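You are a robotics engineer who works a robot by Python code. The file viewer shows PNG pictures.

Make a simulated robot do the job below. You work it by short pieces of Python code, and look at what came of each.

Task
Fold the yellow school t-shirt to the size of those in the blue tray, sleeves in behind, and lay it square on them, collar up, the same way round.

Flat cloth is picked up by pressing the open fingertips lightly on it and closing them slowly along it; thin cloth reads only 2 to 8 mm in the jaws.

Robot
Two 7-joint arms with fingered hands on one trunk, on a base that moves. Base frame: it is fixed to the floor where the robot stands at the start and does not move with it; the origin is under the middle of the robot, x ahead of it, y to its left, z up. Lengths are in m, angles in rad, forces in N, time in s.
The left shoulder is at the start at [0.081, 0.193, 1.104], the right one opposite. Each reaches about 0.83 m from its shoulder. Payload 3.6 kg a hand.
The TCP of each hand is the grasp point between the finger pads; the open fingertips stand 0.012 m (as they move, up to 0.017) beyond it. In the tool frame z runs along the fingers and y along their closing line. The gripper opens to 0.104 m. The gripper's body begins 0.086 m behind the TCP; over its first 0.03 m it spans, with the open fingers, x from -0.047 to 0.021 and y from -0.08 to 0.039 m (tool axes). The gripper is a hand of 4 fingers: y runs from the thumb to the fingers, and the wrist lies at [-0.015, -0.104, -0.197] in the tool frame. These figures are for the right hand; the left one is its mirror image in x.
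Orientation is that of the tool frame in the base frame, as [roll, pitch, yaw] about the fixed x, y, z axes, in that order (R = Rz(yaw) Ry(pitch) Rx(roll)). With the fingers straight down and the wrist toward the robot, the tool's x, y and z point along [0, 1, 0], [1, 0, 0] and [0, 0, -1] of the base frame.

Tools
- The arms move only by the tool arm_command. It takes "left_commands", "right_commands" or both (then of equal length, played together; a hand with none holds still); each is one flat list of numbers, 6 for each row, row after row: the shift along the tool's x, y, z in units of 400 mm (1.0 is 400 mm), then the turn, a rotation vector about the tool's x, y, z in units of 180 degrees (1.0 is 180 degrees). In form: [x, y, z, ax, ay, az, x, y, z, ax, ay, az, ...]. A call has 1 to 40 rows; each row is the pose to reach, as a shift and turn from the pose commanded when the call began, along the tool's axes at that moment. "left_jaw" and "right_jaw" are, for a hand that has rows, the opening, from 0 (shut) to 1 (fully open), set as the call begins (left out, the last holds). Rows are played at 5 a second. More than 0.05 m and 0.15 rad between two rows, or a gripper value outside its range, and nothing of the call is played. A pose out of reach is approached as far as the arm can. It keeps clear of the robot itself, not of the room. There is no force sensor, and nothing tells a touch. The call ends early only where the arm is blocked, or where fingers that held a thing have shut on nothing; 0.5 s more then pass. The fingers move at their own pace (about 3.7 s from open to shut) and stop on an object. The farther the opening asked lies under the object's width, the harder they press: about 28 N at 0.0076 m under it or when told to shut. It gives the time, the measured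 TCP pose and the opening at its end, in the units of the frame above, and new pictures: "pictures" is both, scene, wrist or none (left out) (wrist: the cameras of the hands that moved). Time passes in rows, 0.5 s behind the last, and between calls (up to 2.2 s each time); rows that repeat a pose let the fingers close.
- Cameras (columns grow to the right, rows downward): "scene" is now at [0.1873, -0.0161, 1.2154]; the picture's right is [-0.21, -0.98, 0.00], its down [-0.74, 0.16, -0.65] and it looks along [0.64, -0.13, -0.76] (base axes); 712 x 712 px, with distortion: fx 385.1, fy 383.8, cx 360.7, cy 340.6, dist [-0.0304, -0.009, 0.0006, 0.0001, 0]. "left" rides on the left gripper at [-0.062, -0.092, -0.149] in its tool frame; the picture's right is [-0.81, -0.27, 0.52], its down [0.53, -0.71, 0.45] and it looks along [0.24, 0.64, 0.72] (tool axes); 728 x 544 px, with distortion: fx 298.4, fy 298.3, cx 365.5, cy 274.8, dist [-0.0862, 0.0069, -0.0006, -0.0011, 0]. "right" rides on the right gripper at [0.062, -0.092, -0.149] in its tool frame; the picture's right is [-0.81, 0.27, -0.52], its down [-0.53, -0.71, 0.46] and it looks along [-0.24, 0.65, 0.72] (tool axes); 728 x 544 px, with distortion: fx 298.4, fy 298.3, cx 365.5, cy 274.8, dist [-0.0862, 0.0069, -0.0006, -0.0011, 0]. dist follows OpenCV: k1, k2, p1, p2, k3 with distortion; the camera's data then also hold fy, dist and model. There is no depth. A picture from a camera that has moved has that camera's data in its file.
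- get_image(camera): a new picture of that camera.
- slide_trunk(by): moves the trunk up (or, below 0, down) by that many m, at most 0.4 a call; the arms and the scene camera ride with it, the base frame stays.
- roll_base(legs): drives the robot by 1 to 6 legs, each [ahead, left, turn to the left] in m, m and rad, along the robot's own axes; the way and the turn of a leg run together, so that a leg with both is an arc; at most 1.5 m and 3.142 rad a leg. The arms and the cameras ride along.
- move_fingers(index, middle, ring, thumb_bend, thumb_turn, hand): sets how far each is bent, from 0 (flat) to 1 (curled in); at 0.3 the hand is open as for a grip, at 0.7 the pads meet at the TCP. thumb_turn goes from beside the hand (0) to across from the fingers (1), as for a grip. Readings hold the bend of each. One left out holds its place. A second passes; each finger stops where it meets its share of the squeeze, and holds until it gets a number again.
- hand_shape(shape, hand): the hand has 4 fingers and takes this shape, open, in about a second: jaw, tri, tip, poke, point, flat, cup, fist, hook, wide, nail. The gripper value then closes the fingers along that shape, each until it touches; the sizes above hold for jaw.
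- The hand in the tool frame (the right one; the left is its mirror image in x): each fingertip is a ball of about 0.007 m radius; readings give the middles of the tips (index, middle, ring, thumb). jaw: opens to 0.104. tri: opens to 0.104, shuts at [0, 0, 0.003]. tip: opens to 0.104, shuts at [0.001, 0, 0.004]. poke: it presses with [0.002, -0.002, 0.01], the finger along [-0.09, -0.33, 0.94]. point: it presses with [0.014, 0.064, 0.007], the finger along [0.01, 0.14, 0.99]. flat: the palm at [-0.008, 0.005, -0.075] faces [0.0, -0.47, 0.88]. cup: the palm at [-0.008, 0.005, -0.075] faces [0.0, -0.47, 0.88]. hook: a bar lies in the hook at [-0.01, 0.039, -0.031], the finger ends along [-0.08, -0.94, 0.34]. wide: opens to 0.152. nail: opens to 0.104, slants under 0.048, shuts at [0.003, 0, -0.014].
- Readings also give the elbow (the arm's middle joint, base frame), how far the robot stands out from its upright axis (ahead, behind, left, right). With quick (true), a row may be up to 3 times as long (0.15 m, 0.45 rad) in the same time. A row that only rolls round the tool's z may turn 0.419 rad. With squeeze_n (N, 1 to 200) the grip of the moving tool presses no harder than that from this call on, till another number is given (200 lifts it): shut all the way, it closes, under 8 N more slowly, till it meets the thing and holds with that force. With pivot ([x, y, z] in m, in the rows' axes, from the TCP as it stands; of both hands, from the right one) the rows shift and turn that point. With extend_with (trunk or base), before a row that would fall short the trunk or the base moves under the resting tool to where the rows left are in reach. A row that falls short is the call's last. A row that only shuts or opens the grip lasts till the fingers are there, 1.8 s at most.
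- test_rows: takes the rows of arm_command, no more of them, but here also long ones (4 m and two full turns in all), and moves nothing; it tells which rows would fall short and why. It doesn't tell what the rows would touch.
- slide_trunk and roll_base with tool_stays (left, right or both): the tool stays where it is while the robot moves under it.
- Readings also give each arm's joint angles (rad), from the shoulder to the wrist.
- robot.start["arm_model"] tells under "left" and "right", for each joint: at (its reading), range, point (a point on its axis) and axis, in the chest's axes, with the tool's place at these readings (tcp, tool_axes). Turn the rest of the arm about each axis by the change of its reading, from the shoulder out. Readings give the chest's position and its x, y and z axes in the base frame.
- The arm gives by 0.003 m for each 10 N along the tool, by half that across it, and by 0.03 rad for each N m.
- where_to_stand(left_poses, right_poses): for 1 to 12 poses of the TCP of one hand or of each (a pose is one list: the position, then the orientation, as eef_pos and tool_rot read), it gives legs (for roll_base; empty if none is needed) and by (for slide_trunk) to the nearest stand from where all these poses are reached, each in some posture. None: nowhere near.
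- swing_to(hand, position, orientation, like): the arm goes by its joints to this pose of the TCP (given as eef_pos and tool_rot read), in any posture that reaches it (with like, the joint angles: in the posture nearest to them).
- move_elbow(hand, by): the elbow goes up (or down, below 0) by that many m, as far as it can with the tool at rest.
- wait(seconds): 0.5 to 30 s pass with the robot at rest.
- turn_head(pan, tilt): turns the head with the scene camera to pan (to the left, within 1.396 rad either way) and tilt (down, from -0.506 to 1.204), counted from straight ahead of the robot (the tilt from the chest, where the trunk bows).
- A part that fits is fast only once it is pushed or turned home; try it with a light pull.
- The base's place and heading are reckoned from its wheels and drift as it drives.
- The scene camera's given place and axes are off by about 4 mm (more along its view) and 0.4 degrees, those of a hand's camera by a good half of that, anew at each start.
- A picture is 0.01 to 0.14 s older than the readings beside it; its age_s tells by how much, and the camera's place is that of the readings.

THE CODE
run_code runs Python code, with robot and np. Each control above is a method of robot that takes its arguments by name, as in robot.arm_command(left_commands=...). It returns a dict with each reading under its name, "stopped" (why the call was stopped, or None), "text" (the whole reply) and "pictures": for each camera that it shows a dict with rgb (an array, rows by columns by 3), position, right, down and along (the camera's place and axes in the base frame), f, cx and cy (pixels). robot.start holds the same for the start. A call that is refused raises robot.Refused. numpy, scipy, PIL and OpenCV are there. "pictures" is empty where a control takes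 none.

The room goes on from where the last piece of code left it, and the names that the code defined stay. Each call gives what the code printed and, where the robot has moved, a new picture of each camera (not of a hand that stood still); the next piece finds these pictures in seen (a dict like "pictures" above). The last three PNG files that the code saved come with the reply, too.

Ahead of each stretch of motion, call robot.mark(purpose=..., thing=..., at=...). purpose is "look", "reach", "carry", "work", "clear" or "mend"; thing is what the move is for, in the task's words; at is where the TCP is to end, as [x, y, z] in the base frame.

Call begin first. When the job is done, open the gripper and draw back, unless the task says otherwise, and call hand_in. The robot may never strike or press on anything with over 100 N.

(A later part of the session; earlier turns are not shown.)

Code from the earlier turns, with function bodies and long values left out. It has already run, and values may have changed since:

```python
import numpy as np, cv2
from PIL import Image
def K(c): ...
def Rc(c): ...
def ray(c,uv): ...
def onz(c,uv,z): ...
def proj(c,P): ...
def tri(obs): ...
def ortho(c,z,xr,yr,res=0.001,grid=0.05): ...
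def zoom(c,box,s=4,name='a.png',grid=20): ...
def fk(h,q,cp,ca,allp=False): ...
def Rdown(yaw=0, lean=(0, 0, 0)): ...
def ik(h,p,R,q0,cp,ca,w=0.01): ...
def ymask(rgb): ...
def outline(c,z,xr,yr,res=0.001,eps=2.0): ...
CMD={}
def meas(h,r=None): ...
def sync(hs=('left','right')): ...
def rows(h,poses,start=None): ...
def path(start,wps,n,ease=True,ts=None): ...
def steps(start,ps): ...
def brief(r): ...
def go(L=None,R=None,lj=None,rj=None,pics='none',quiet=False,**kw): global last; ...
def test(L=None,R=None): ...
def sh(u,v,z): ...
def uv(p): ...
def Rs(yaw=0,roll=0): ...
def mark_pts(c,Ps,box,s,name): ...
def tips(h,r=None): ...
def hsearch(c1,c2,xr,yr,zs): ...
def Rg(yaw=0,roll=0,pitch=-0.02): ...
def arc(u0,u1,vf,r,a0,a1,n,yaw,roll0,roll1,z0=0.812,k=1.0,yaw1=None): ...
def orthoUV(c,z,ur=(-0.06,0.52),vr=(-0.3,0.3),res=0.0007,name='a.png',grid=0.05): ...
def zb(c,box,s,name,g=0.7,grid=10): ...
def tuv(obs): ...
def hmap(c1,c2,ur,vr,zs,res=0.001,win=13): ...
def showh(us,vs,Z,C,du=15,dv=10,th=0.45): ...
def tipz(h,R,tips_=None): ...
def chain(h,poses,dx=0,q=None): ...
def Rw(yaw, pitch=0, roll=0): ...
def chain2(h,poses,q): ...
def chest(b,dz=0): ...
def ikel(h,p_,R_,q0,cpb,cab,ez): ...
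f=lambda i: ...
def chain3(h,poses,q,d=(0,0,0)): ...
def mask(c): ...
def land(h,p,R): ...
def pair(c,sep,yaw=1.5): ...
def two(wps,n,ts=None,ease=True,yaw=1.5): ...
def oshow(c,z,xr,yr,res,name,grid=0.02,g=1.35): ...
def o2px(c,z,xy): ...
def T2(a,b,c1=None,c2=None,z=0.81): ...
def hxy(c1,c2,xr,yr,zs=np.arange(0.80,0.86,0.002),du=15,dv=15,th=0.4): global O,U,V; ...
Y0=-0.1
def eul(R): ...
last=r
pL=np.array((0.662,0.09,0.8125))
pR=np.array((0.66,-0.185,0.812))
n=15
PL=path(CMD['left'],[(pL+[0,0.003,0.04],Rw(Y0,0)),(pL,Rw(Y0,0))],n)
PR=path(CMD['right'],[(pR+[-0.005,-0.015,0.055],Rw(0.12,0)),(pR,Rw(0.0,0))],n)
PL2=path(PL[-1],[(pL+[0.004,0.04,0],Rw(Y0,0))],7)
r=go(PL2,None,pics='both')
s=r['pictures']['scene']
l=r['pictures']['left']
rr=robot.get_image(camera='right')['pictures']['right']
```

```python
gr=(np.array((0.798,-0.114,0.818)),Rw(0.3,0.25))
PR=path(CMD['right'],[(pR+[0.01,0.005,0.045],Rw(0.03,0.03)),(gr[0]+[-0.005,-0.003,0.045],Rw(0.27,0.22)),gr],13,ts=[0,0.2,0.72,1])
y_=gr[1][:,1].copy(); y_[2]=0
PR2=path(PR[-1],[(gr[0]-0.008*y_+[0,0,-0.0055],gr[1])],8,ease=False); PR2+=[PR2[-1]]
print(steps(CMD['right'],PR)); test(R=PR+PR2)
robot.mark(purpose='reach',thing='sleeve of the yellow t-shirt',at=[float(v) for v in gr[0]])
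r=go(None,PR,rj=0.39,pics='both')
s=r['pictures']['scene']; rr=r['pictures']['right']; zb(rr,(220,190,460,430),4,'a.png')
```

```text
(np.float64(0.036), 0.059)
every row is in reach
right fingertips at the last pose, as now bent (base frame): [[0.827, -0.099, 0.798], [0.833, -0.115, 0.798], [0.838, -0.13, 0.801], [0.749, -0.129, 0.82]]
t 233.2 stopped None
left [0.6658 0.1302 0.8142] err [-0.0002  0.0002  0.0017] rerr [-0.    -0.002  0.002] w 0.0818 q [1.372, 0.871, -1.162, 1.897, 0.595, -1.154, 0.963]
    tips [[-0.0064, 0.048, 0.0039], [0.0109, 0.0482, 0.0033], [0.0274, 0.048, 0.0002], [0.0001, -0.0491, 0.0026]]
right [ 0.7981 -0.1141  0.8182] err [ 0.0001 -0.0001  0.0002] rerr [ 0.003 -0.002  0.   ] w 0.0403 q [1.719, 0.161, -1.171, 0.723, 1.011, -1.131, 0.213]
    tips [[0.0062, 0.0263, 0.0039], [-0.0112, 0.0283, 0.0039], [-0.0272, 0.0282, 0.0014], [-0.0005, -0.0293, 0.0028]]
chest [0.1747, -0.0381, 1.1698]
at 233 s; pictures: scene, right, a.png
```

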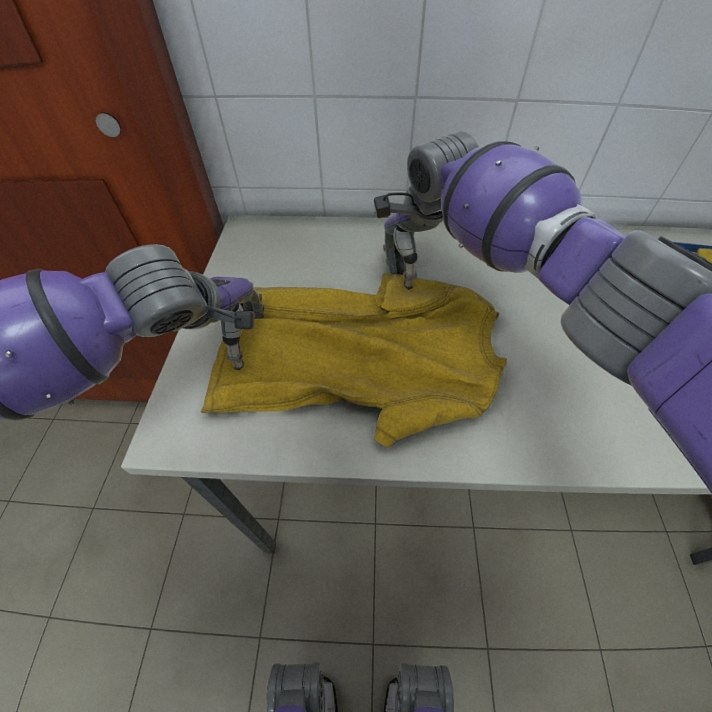

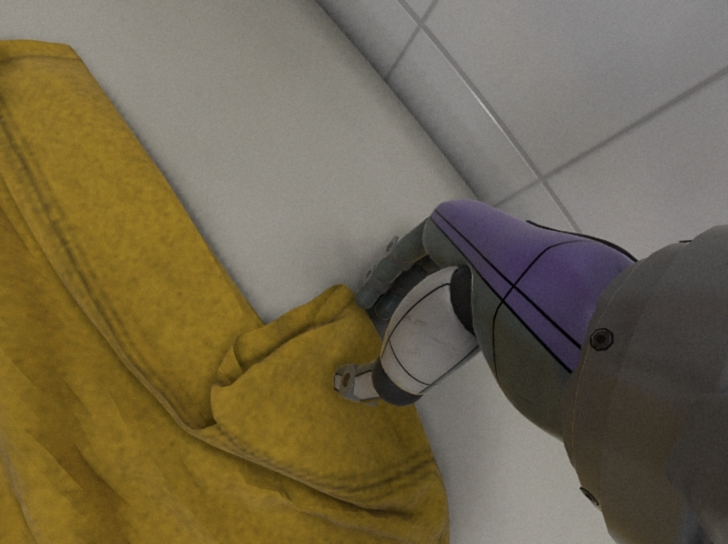

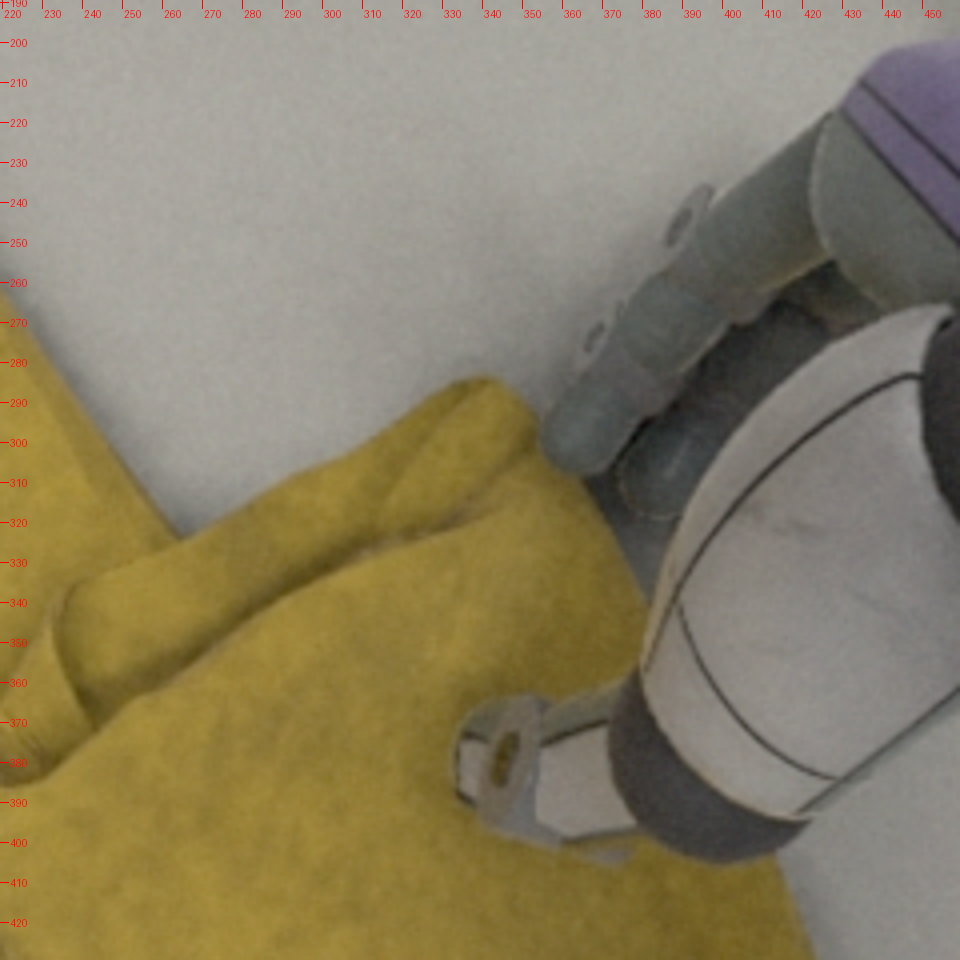

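```python
r=go(None,PR2,rj=0,squeeze_n=11)
PR=path(CMD['right'],[((0.79,-0.122,0.87),Rw(0.22,0.2)),((0.745,-0.15,0.938),Rw(0.05,0.0))],10)
robot.mark(purpose='work',thing='sleeve of the yellow t-shirt',at=[0.62,-0.155,0.83])
r=go(None,PR,pics='both')
s=r['pictures']['scene']; rr=r['pictures']['right']; l=robot.get_image(camera='left')['pictures']['left']; Image.fromarray(l['rgb']).save('a.png')
```

```text
t 235.5 stopped None
left [0.6658 0.1304 0.8144] err [-0.0002  0.0004  0.0019] rerr [-0.    -0.004  0.002] w 0.0818 q [1.372, 0.871, -1.162, 1.897, 0.595, -1.155, 0.963]
    tips [[-0.0064, 0.048, 0.0039], [0.0109, 0.0482, 0.0033], [0.0274, 0.048, 0.0002], [0.0001, -0.0491, 0.0026]]
right [ 0.7904 -0.1159  0.813 ] err [-0.0002  0.0004  0.0005] rerr [ 0.003 -0.003 -0.002] w 0.0 q [1.695, 0.197, -1.176, 0.801, 0.995, -1.138, 0.253]
    tips [[0.0055, 0.0037, 0.0039], [-0.0105, 0.0022, 0.0048], [-0.0264, 0.0003, 0.0009], [-0.0008, -0.0092, 0.0037]]
chest [0.1746, -0.0381, 1.1698]
t 238.1 stopped None
left [0.6659 0.1302 0.8142] err [-0.0001  0.0002  0.0017] rerr [-0.    -0.002  0.002] w 0.0818 q [1.374, 0.871, -1.161, 1.899, 0.597, -1.155, 0.963]
    tips [[-0.0064, 0.048, 0.0039], [0.0109, 0.0482, 0.0033], [0.0274, 0.048, 0.0002], [0.0001, -0.0491, 0.0026]]
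right [ 0.7448 -0.1497  0.9382] err [-0.0002  0.0003  0.0002] rerr [ 0.003 -0.     0.004] w 0.0 q [1.724, 0.578, -1.143, 1.623, 0.792, -1.384, 0.873]
    tips [[0.0055, 0.0037, 0.0039], [-0.0105, 0.0022, 0.0048], [-0.0264, 0.0003, 0.0009], [-0.0008, -0.0092, 0.0037]]
chest [0.1751, -0.0381, 1.169]
at 238 s; pictures: scene, right, a.png
```

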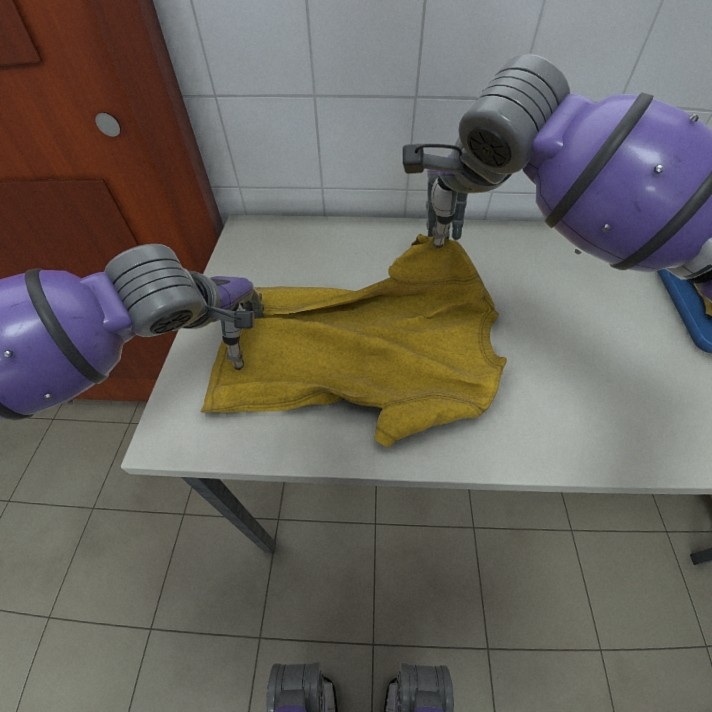

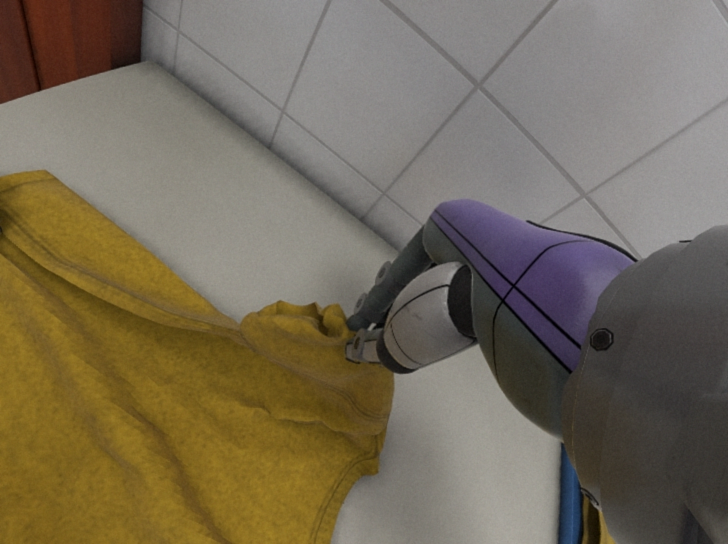

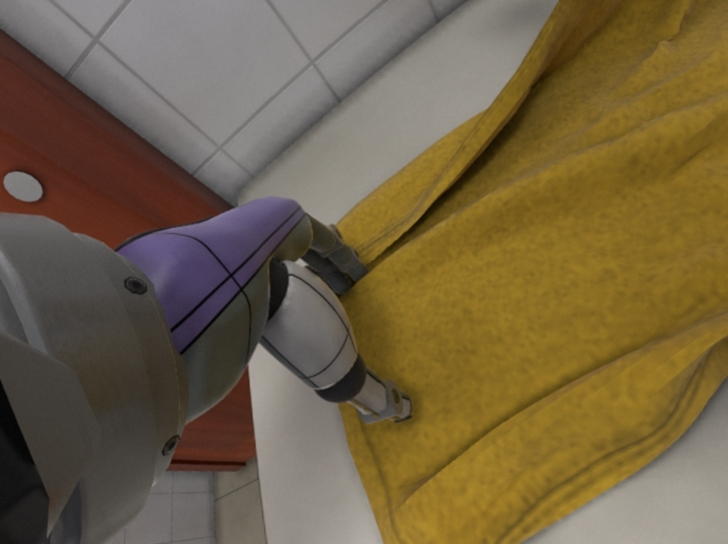

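```python
PR=path(CMD['right'],[((0.68,-0.157,0.905),Rw(-0.05,-0.25)),((0.636,-0.157,0.836),Rw(-0.1,-0.45))],10)
test(R=PR)
r=go(None,PR,pics='both')
s=r['pictures']['scene']; rr=r['pictures']['right']; l=robot.get_image(camera='left')['pictures']['left']; Image.fromarray(l['rgb']).save('b.png')
oshow(s,0.812,(0.45,0.85),(-0.32,0.22),0.00045,'a.png')
```

```text
every row is in reach
right fingertips at the last pose, as now bent (base frame): [[0.642, -0.152, 0.834], [0.639, -0.168, 0.832], [0.634, -0.184, 0.835], [0.63, -0.156, 0.828]]
t 240.5 stopped None
left [0.6657 0.1299 0.814 ] err [-0.0003 -0.0001  0.0015] rerr [-0.    -0.002  0.002] w 0.0818 q [1.374, 0.871, -1.161, 1.899, 0.597, -1.155, 0.963]
    tips [[-0.0064, 0.048, 0.0039], [0.0109, 0.0482, 0.0033], [0.0274, 0.048, 0.0002], [0.0001, -0.0491, 0.0026]]
right [ 0.6358 -0.1568  0.8366] err [-0.0002  0.0002  0.0006] rerr [-0.002 -0.     0.003] w 0.0 q [1.299, 0.768, -1.398, 2.159, -0.187, -1.442, 1.522]
    tips [[0.0055, 0.0037, 0.0039], [-0.0105, 0.0022, 0.0048], [-0.0264, 0.0003, 0.0009], [-0.0008, -0.0092, 0.0037]]
chest [0.175, -0.0381, 1.1689]
at 241 s; pictures: scene, right, b.png, a.png
```

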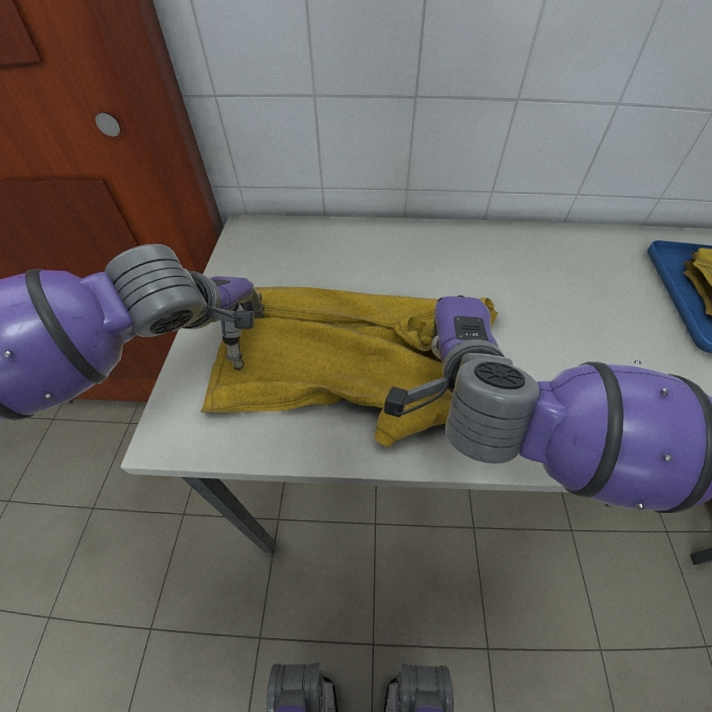

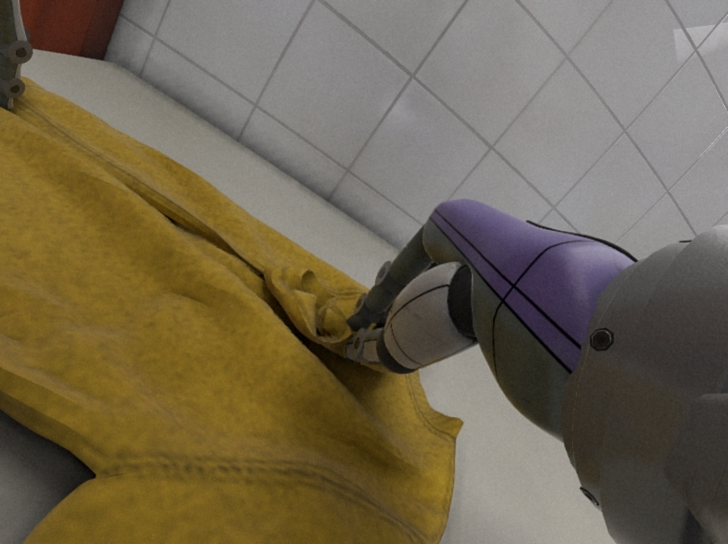

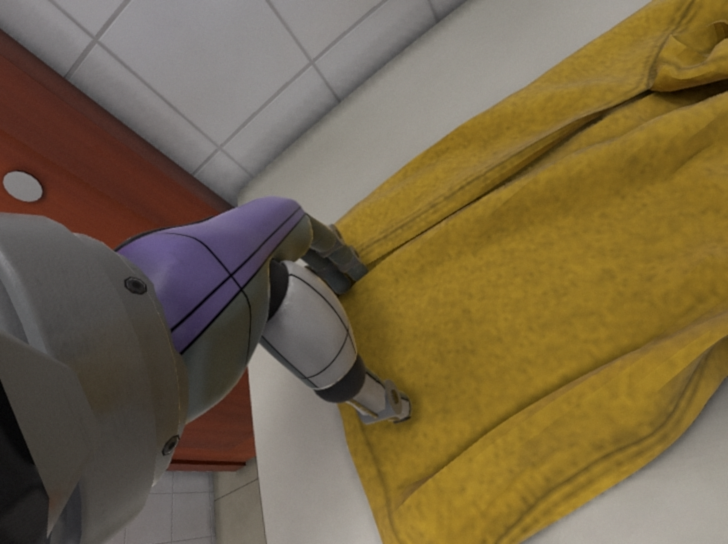

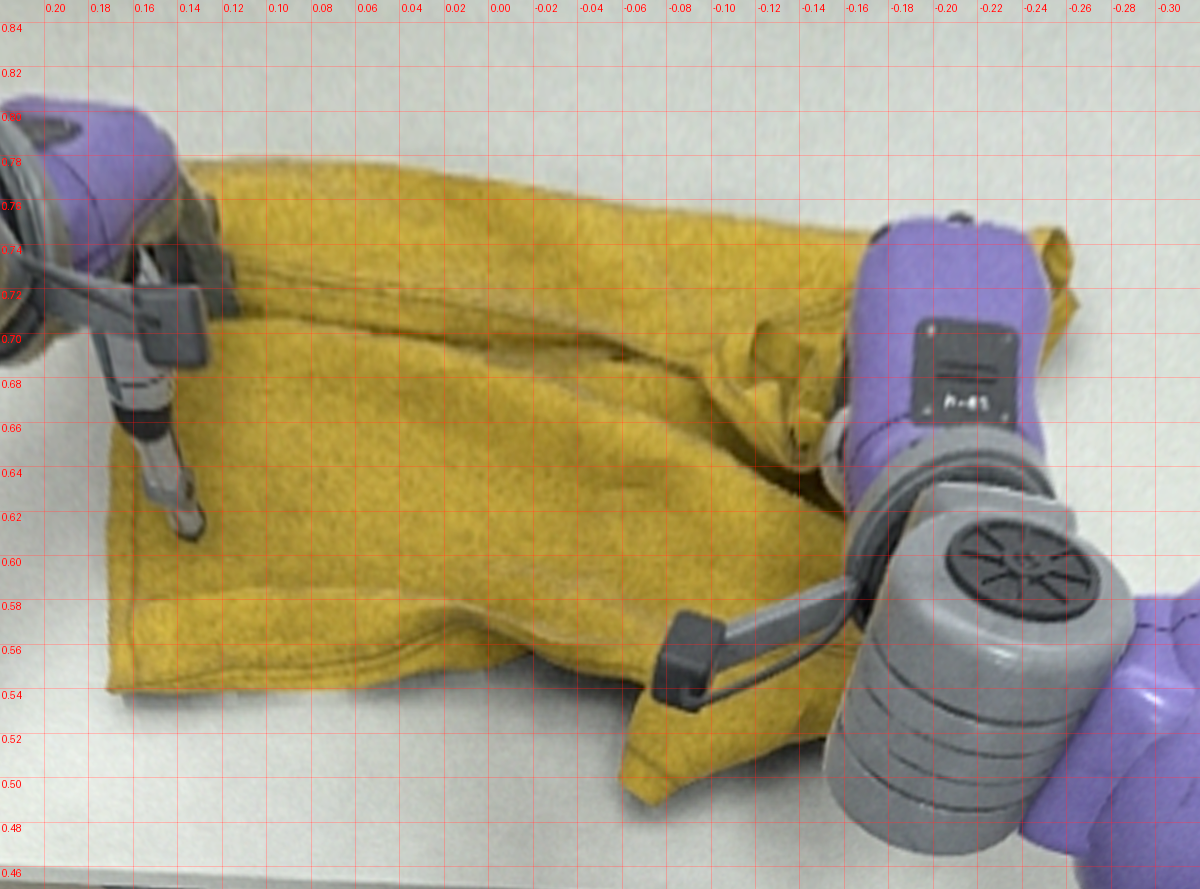

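```python
p1=np.array((0.631,-0.155,0.829)); R1=Rw(0.5,-0.5)
PR=path(CMD['right'],[(p1,R1)],6)
y_=np.array([np.cos(0.5),np.sin(0.5),0])
PR2=path(PR[-1],[(p1-0.006*y_+[0,0,0.002],R1),(p1-0.032*y_+[0,0,0.006],R1),((0.56,-0.17,0.91),Rw(0.25,-0.3))],14,ts=[0,0.3,0.55,1],ease=False)
print(steps(CMD['right'],PR+PR2)); test(R=PR+PR2)
r=go(None,PR)
robot.mark(purpose='clear',thing='sleeve of the yellow t-shirt',at=[0.56,-0.17,0.91])
r=go(None,PR2,rj=0.38,pics='both')
s=r['pictures']['scene']; rr=r['pictures']['right']
oshow(s,0.812,(0.45,0.85),(-0.32,0.22),0.00045,'a.png')
```

```text
(np.float64(0.019), 0.128)
right hand would fall short: row 20 (row 20: joint 4 at its end (1 is at the shoulder); short by 0.005 m and 0.017 rad; the last pose is in reach with the trunk moved by 0.05 m; with extend_with the robot looks for a place from which the rows are in reach)
right fingertips at the last pose, as now bent (base frame): [[0.564, -0.164, 0.907], [0.566, -0.18, 0.906], [0.567, -0.196, 0.909], [0.553, -0.172, 0.904]]
t 242.5 stopped None
left [0.6659 0.1303 0.8141] err [-0.0001  0.0003  0.0016] rerr [-0.    -0.004  0.002] w 0.0814 q [1.372, 0.871, -1.162, 1.899, 0.595, -1.155, 0.963]
    tips [[-0.0064, 0.048, 0.0039], [0.0109, 0.0482, 0.0033], [0.0274, 0.048, 0.0002], [0.0001, -0.0491, 0.0026]]
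right [ 0.6307 -0.1549  0.8287] err [-0.0003  0.0001 -0.0003] rerr [-0.002 -0.002  0.001] w 0.0 q [1.356, 1.049, -1.47, 2.087, -0.209, -0.572, 1.403]
    tips [[0.0055, 0.0037, 0.0039], [-0.0105, 0.0022, 0.0048], [-0.0264, 0.0003, 0.0009], [-0.0008, -0.0092, 0.0037]]
chest [0.1749, -0.0381, 1.1693]
t 246.7 stopped None
left [0.6659 0.13   0.8142] err [-0.0001  0.      0.0017] rerr [-0.    -0.004  0.002] w 0.0807 q [1.374, 0.871, -1.161, 1.901, 0.595, -1.155, 0.963]
    tips [[-0.0064, 0.048, 0.0039], [0.0109, 0.0482, 0.0033], [0.0274, 0.048, 0.0002], [0.0001, -0.0481, 0.004]]
right [ 0.5629 -0.1703  0.9061] err [ 0.0029 -0.0003 -0.0039] rerr [-0.002 -0.004  0.009] w 0.0396 q [1.538, 1.124, -1.431, 2.512, 0.255, -1.187, 1.302]
    tips [[0.0062, 0.0269, 0.004], [-0.0112, 0.0263, 0.0031], [-0.0282, 0.0266, 0.0005], [0.0001, -0.0275, 0.0026]]
chest [0.175, -0.038, 1.1688]
at 247 s; pictures: scene, right, a.png
```

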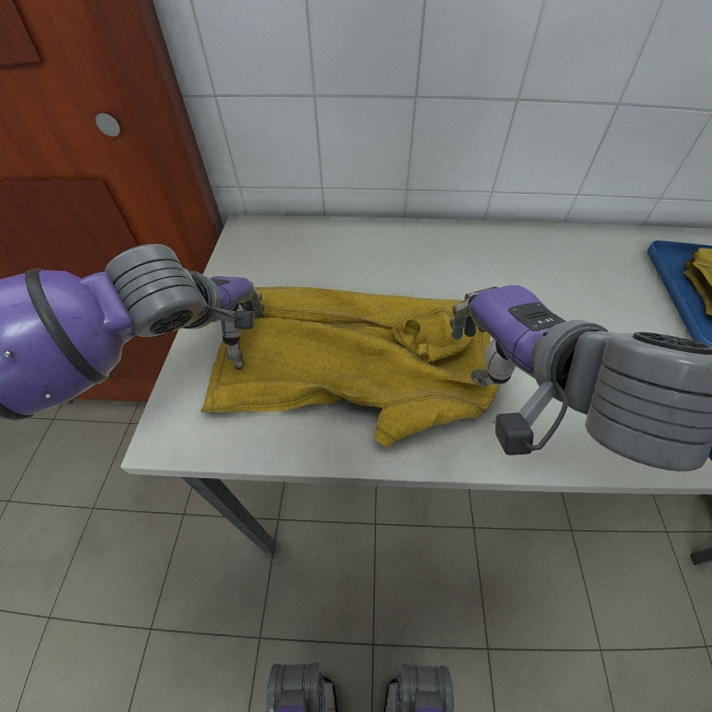

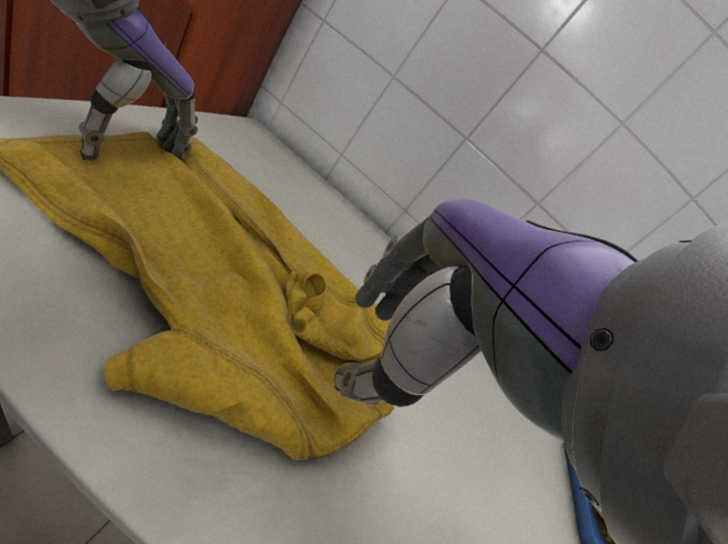

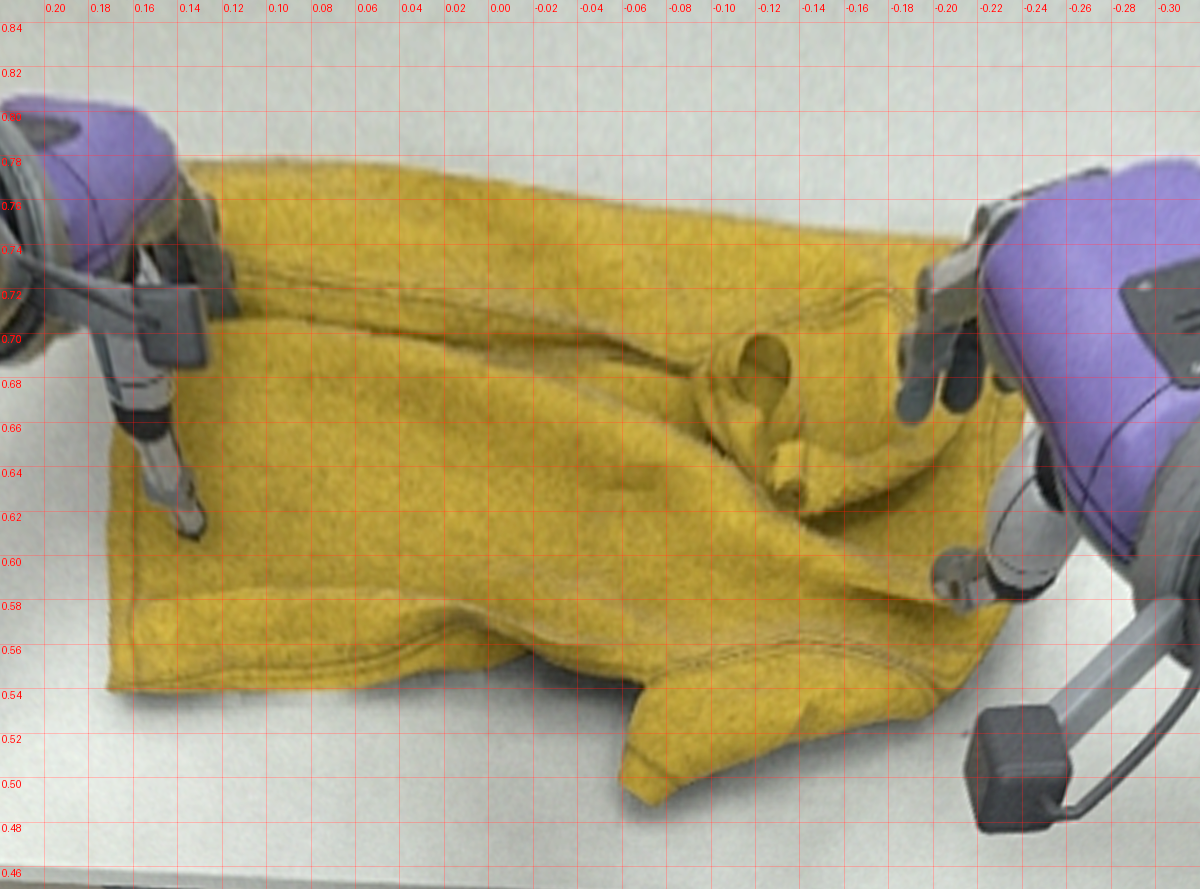

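```python
sync(('right',))
l=robot.get_image(camera='left')['pictures']['left']
zb(rr,(255,240,385,370),7,'a.png'); zb(s,(380,300,470,375),10,'b.png'); zb(rr,(90,290,330,470),4,'c.png')
print('loop top',tri([(s,(413,320)),(rr,(317,274))]),tri([(s,(412,334)),(rr,(305,296))]))
print('tip',tri([(s,(424,357)),(rr,(298,326))]))
print('near tip',tri([(s,(386,446)),(rr,(110,390))]),tri([(s,(375,438)),(rr,(106,360))]))
hxy(s,rr,(0.47,0.72),(-0.22,0.03),du=12,dv=15)
```

```text
loop top (array([ 0.6632, -0.1169,  0.8476]), [0.0038, 0.0038]) (array([ 0.6654, -0.1199,  0.8135]), [0.003, 0.003])
tip (array([ 0.624 , -0.135 ,  0.8131]), [0.0008, 0.0008])
near tip (array([ 0.4925, -0.0747,  0.7966]), [0.0025, 0.0025]) (array([ 0.4999, -0.0602,  0.8056]), [0.0022, 0.0022])
        25   10   -5  -20  -35  -50  -65  -80  -95 -110 -125 -140 -155 -170 -185 -200 -215
  715    0    .    .    0    0    0    .    .    .    .    .    6    4    .   20    .    0
  703    0    .   52    .    .    0    .    .    .    .    .    .    4    .   34    .    .
  691    2    .    0   22    .    0    .    .    .   34   32    .    .    .   40    .    .
  679    8   34    6    4    0    0    .    .    .   36    .    .    .   18    4    .    .
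  667    .    .    .   10   16    0    0    0    .   36    .    .    .   36   10    .    .
  655    .    .    .    .    .    .    4    2   22   18   20   16    4    8    8    4    .
  643    .    .    .    .    .    .    8    8    0    .   20   18   10    0    0    6    .
  631    .    .    .    .    .    .   56   12    .    0   22   20    0    0    0   10    .
  619    .    .    .    .    .    .    .    .    .   14   18    0    0    2    6   14    .
  607    .    .    .    .    .    .    .   30    .   20   10    0    0    0    .    .    .
  595    .    .    .    .    .    .    .    .    .   38   18    6    8    0    0    0    .
  583    .    .    .    .    .    .    .    .    .   52    .    0    0    0    0    0    .
  571    4    .    .    .    .    .   10    .    0    0    0    0    0    0    0    4    0
  559    .    .   32    .    .    .   14    .    0    0    4    4    8    4    0    0    0
  547    .    .   36   54    0    0   50    6    6    .    .   14   14   10    6    6    0
  535    0    0    .   58   30    6    8    8   14    .   16   16   16   18    0   12    6
  523    0   12    .    .   36   44    8   12   16    .    0   16    0    0    0    0   58
  511   26   24    .    0   46   54   14   18    .    .    0    0    0    2    0    0    .
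  499    .    .    .    .   36    2   10   20    0    0    0    6    4   20   28    .    .
  487    .    .    .    .    .    0    6    0    0    0   14   28   40   48    .    .    .
  475    .    .    .    .    .    .    0    2    8   22   38   58   58   56    .    .    .
at 247 s; pictures: a.png, b.png, c.png
```

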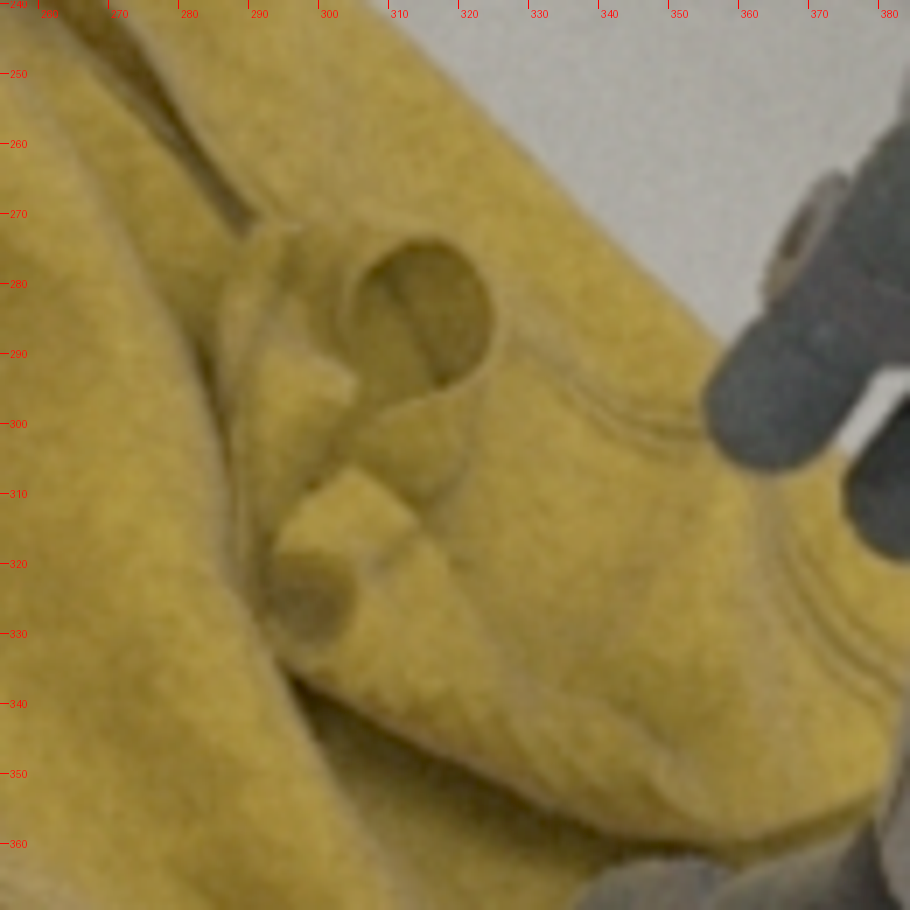

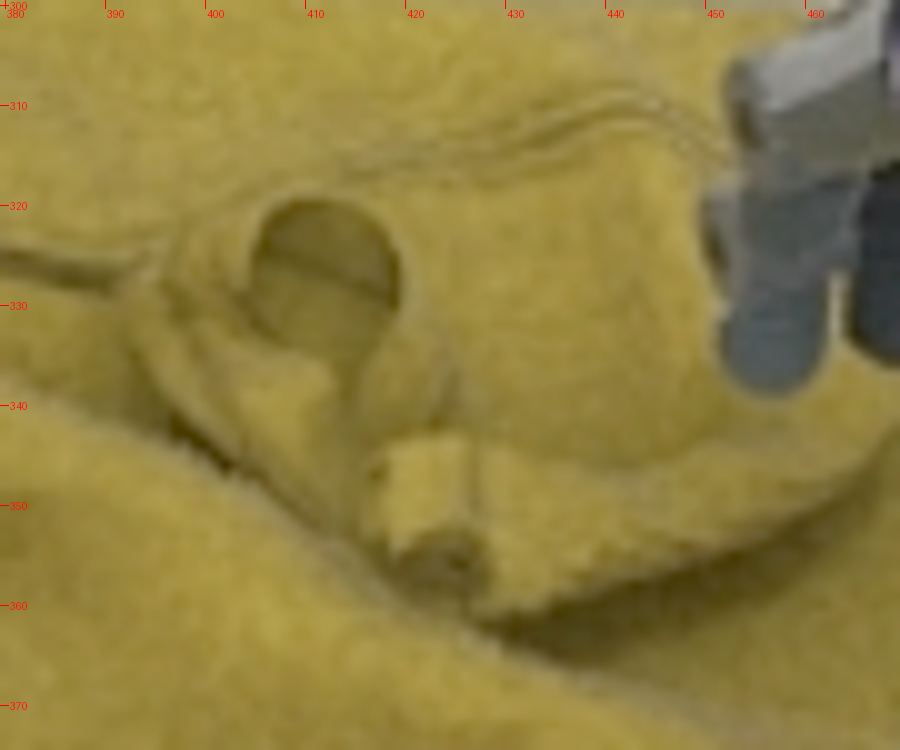

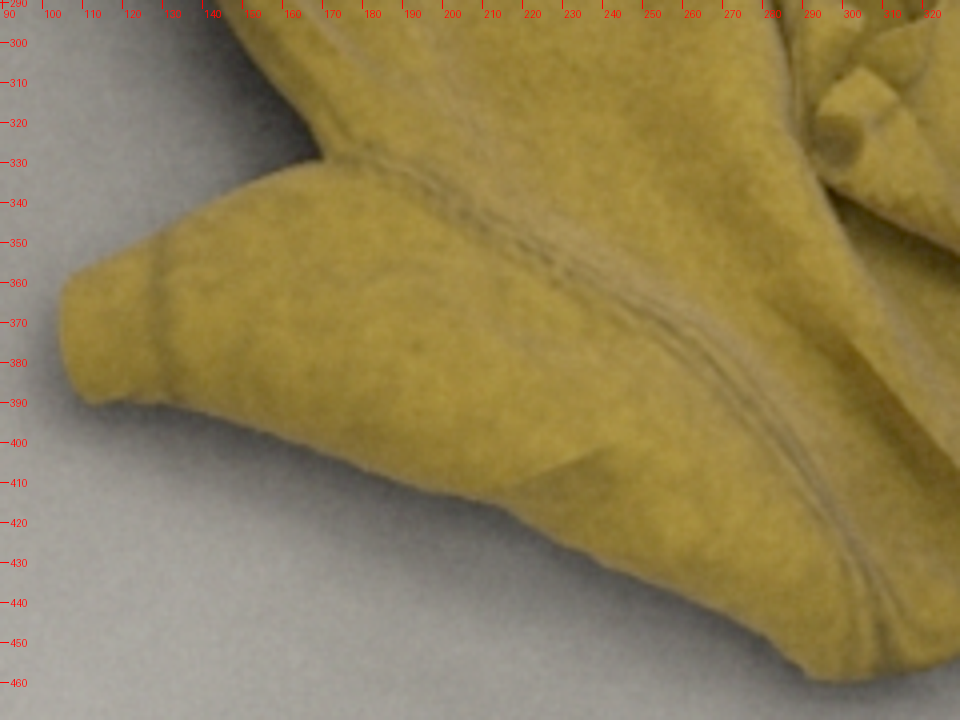

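```python
Rs=Rw(0.0,-0.35); th=np.array(last['right_fingertips'][3])@Rs.T
A=[np.array(p)-th for p in [(0.675,-0.145,0.865),(0.680,-0.138,0.832),(0.655,-0.10,0.828),(0.630,-0.068,0.823),(0.60,-0.062,0.86)]]
PR=path(CMD['right'],[(a,Rs) for a in A],20,ts=[0,0.3,0.45,0.65,0.84,1])
print(steps(CMD['right'],PR)); test(R=PR)
```

```text
(np.float64(0.025), 0.049)
every row is in reach
right fingertips at the last pose, as now bent (base frame): [[0.652, -0.056, 0.878], [0.652, -0.073, 0.878], [0.65, -0.09, 0.881], [0.6, -0.061, 0.86]]
at 247 s; pictures: scene
```

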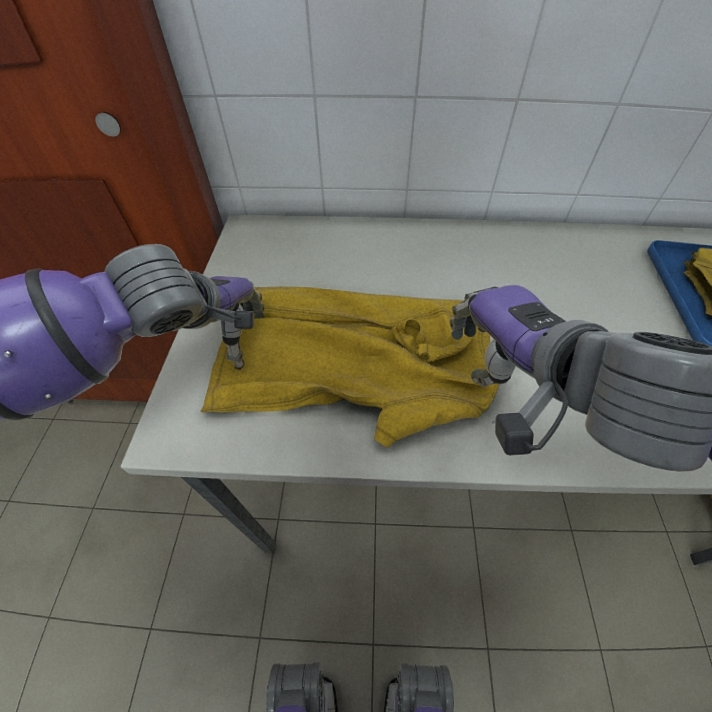

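```python
robot.mark(purpose='work',thing='sleeve of the yellow t-shirt',at=[float(v) for v in A[-2]])
r=go(None,PR,pics='both')
s=r['pictures']['scene']; rr=r['pictures']['right']
```

```text
t 251.3 stopped None
left [0.6659 0.1302 0.8141] err [-0.0001  0.0002  0.0016] rerr [-0.    -0.004  0.002] w 0.0807 q [1.372, 0.871, -1.162, 1.897, 0.593, -1.154, 0.965]
    tips [[-0.0064, 0.048, 0.0039], [0.0109, 0.0482, 0.0033], [0.0274, 0.048, 0.0002], [0.0001, -0.0481, 0.004]]
right [ 0.625  -0.0625  0.8722] err [ 0.0001 -0.0004  0.0003] rerr [ 0.003 -0.003  0.001] w 0.0396 q [1.489, 0.529, -1.463, 2.145, 0.045, -1.606, 1.477]
    tips [[0.0062, 0.0269, 0.004], [-0.0112, 0.0263, 0.0031], [-0.0282, 0.0266, 0.0005], [0.0001, -0.0275, 0.0026]]
chest [0.1748, -0.0381, 1.1699]
at 251 s; pictures: scene, right
```

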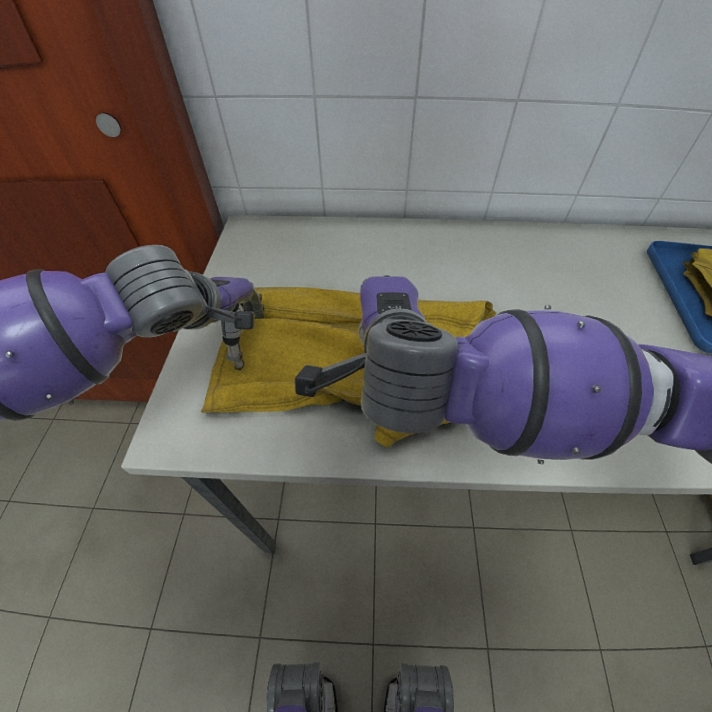

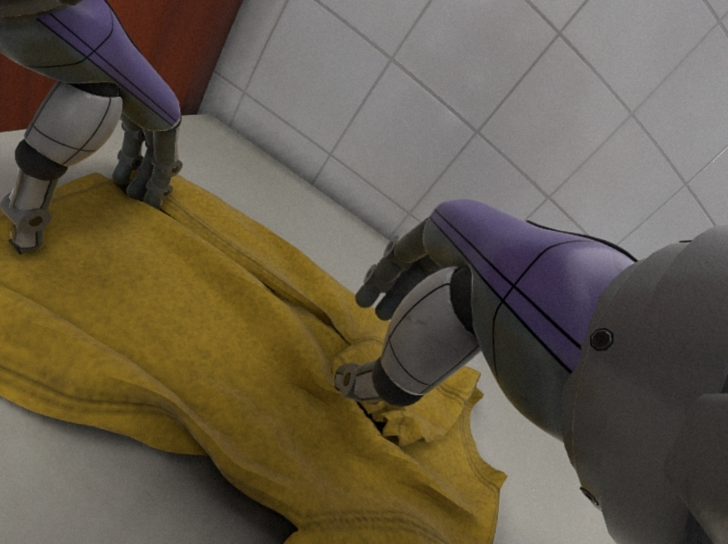

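```python
gl=(np.array((0.548,0.146,0.815)),Rw(0.0,-0.25)); gr=(np.array((0.504,-0.080,0.8165)),Rw(-0.3,-0.25))
n=13
PL=path(CMD['left'],[(CMD['left'][0]+[-0.008,0.002,0.04],Rw(Y0,-0.02)),(gl[0]+[0.005,0,0.04],Rw(0,-0.22)),gl],n,ts=[0,0.22,0.72,1])
PR=path(CMD['right'],[(gr[0]+[0.012,0.002,0.04],Rw(-0.25,-0.25)),gr],n,ts=[0,0.68,1])
print(steps(CMD['left'],PL),steps(CMD['right'],PR)); test(PL,PR)
```

```text
(np.float64(0.029), 0.045) (np.float64(0.017), 0.04)
every row is in reach
left fingertips at the last pose, as now bent (base frame): [[0.595, 0.14, 0.823], [0.595, 0.157, 0.823], [0.594, 0.173, 0.827], [0.502, 0.146, 0.801]]
right fingertips at the last pose, as now bent (base frame): [[0.532, -0.081, 0.82], [0.527, -0.098, 0.82], [0.521, -0.114, 0.823], [0.479, -0.071, 0.807]]
at 251 s; pictures: scene
```

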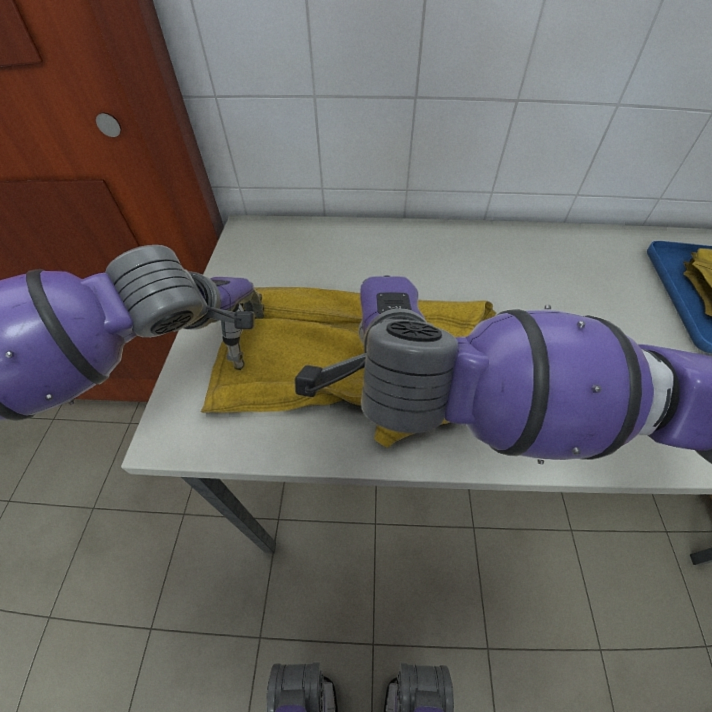

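```python
robot.mark(purpose='reach',thing='near side of the yellow t-shirt',at=[float(v) for v in gr[0]])
r=go(PL,PR,lj=0.29,pics='both')
s,l,rr=[r['pictures'][k] for k in('scene','left','right')]
```

```text
t 254.3 stopped None
left [0.5468 0.1453 0.8183] err [-0.0012 -0.0007  0.0033] rerr [-0.     0.005  0.   ] w 0.0314 q [1.042, 1.127, -1.215, 2.414, -0.026, -1.265, 1.435]
    tips [[-0.006, 0.0219, 0.004], [0.0109, 0.0233, 0.005], [0.0263, 0.0226, 0.0004], [-0.0002, -0.0219, 0.0013]]
right [ 0.5031 -0.0791  0.8183] err [-0.0009  0.0009  0.0018] rerr [0.006 0.004 0.003] w 0.0396 q [0.703, 0.291, -1.075, 2.292, -0.585, -1.876, 1.138]
    tips [[0.0062, 0.0269, 0.004], [-0.0112, 0.0263, 0.0031], [-0.0282, 0.0266, 0.0005], [0.0001, -0.0275, 0.0026]]
chest [0.1741, -0.0381, 1.1694]
at 254 s; pictures: scene, right, left
```

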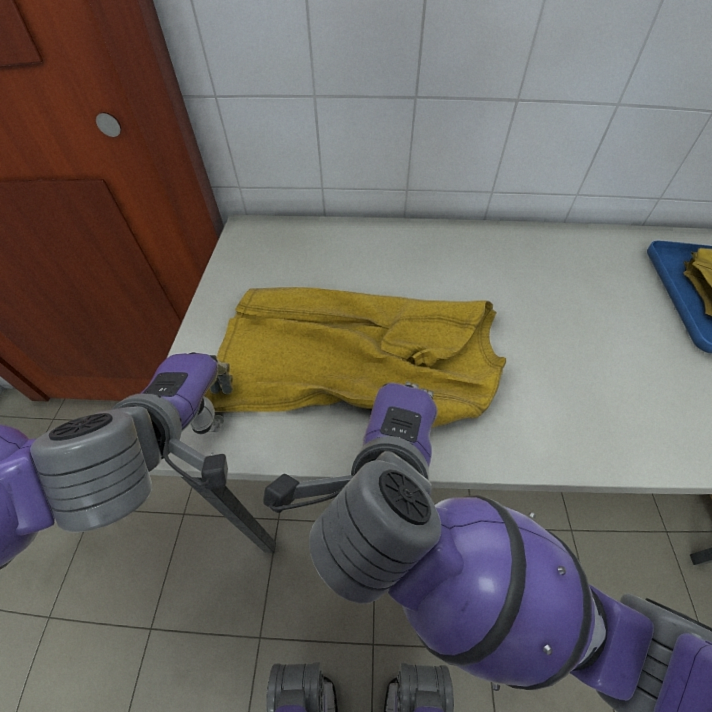

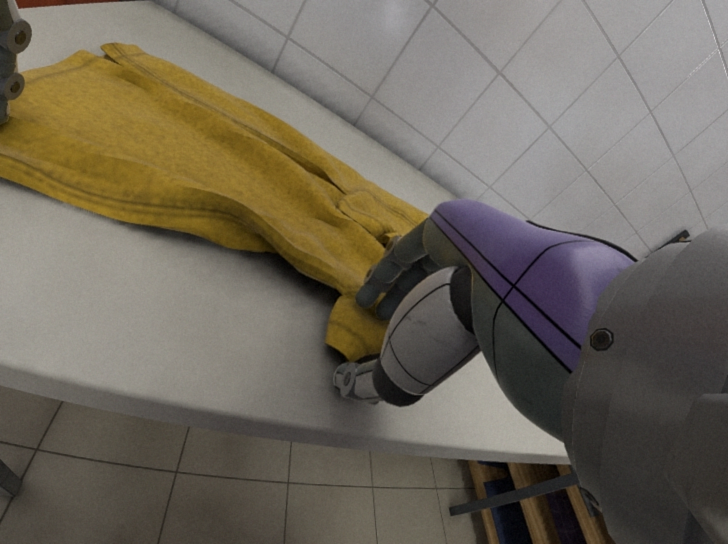

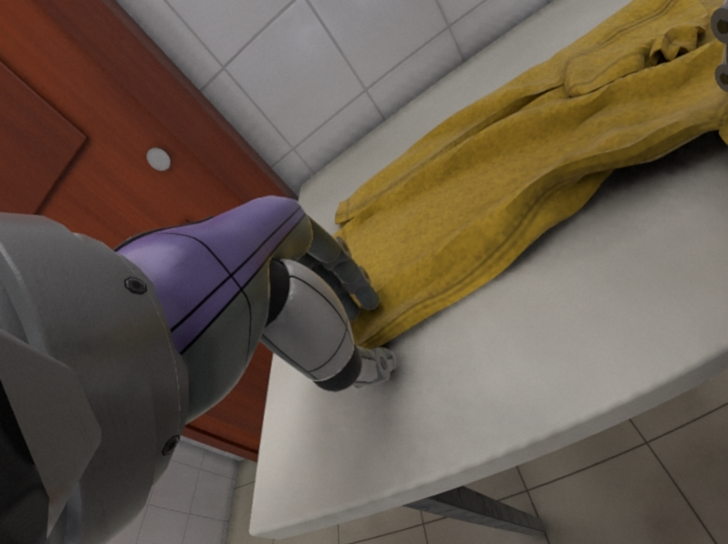

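```python
n=8
yr=np.array([np.cos(-0.3),np.sin(-0.3),0])
PL=path(CMD['left'],[(gl[0]+[0.006,0,-0.002],gl[1])],6,ease=False); PL+=[PL[-1]]*3
PR=path(CMD['right'],[(gr[0]+0.008*yr+[0,0,-0.003],gr[1])],n,ease=False); PR+=[PR[-1]]
r=go(PL,PR,lj=0,rj=0,pics='both',squeeze_n=11)
s,l,rr=[r['pictures'][k] for k in('scene','left','right')]
zb(l,(300,260,460,400),5,'a.png'); zb(rr,(280,260,440,400),5,'b.png')
```

```text
t 256.6 stopped None
left [0.5525 0.1448 0.8164] err [-0.0015 -0.0012  0.0034] rerr [-0.002  0.007 -0.001] w 0.0 q [1.049, 1.119, -1.211, 2.391, -0.016, -1.251, 1.429]
    tips [[-0.0054, 0.0027, 0.0042], [0.0112, 0.0009, 0.0036], [0.0272, -0.0004, -0.0005], [0.0009, -0.0084, 0.0041]]
right [ 0.5107 -0.0813  0.8157] err [-0.0009  0.0011  0.0022] rerr [0.006 0.004 0.004] w 0.0 q [0.564, 0.204, -0.929, 2.272, -0.668, -1.749, 0.99]
    tips [[0.0072, 0.005, 0.0047], [-0.0119, 0.0027, 0.0055], [-0.0283, -0.0012, 0.0004], [-0.0001, -0.0111, 0.0044]]
chest [0.1742, -0.0384, 1.1697]
at 257 s; pictures: scene, right, left, a.png, b.png
```

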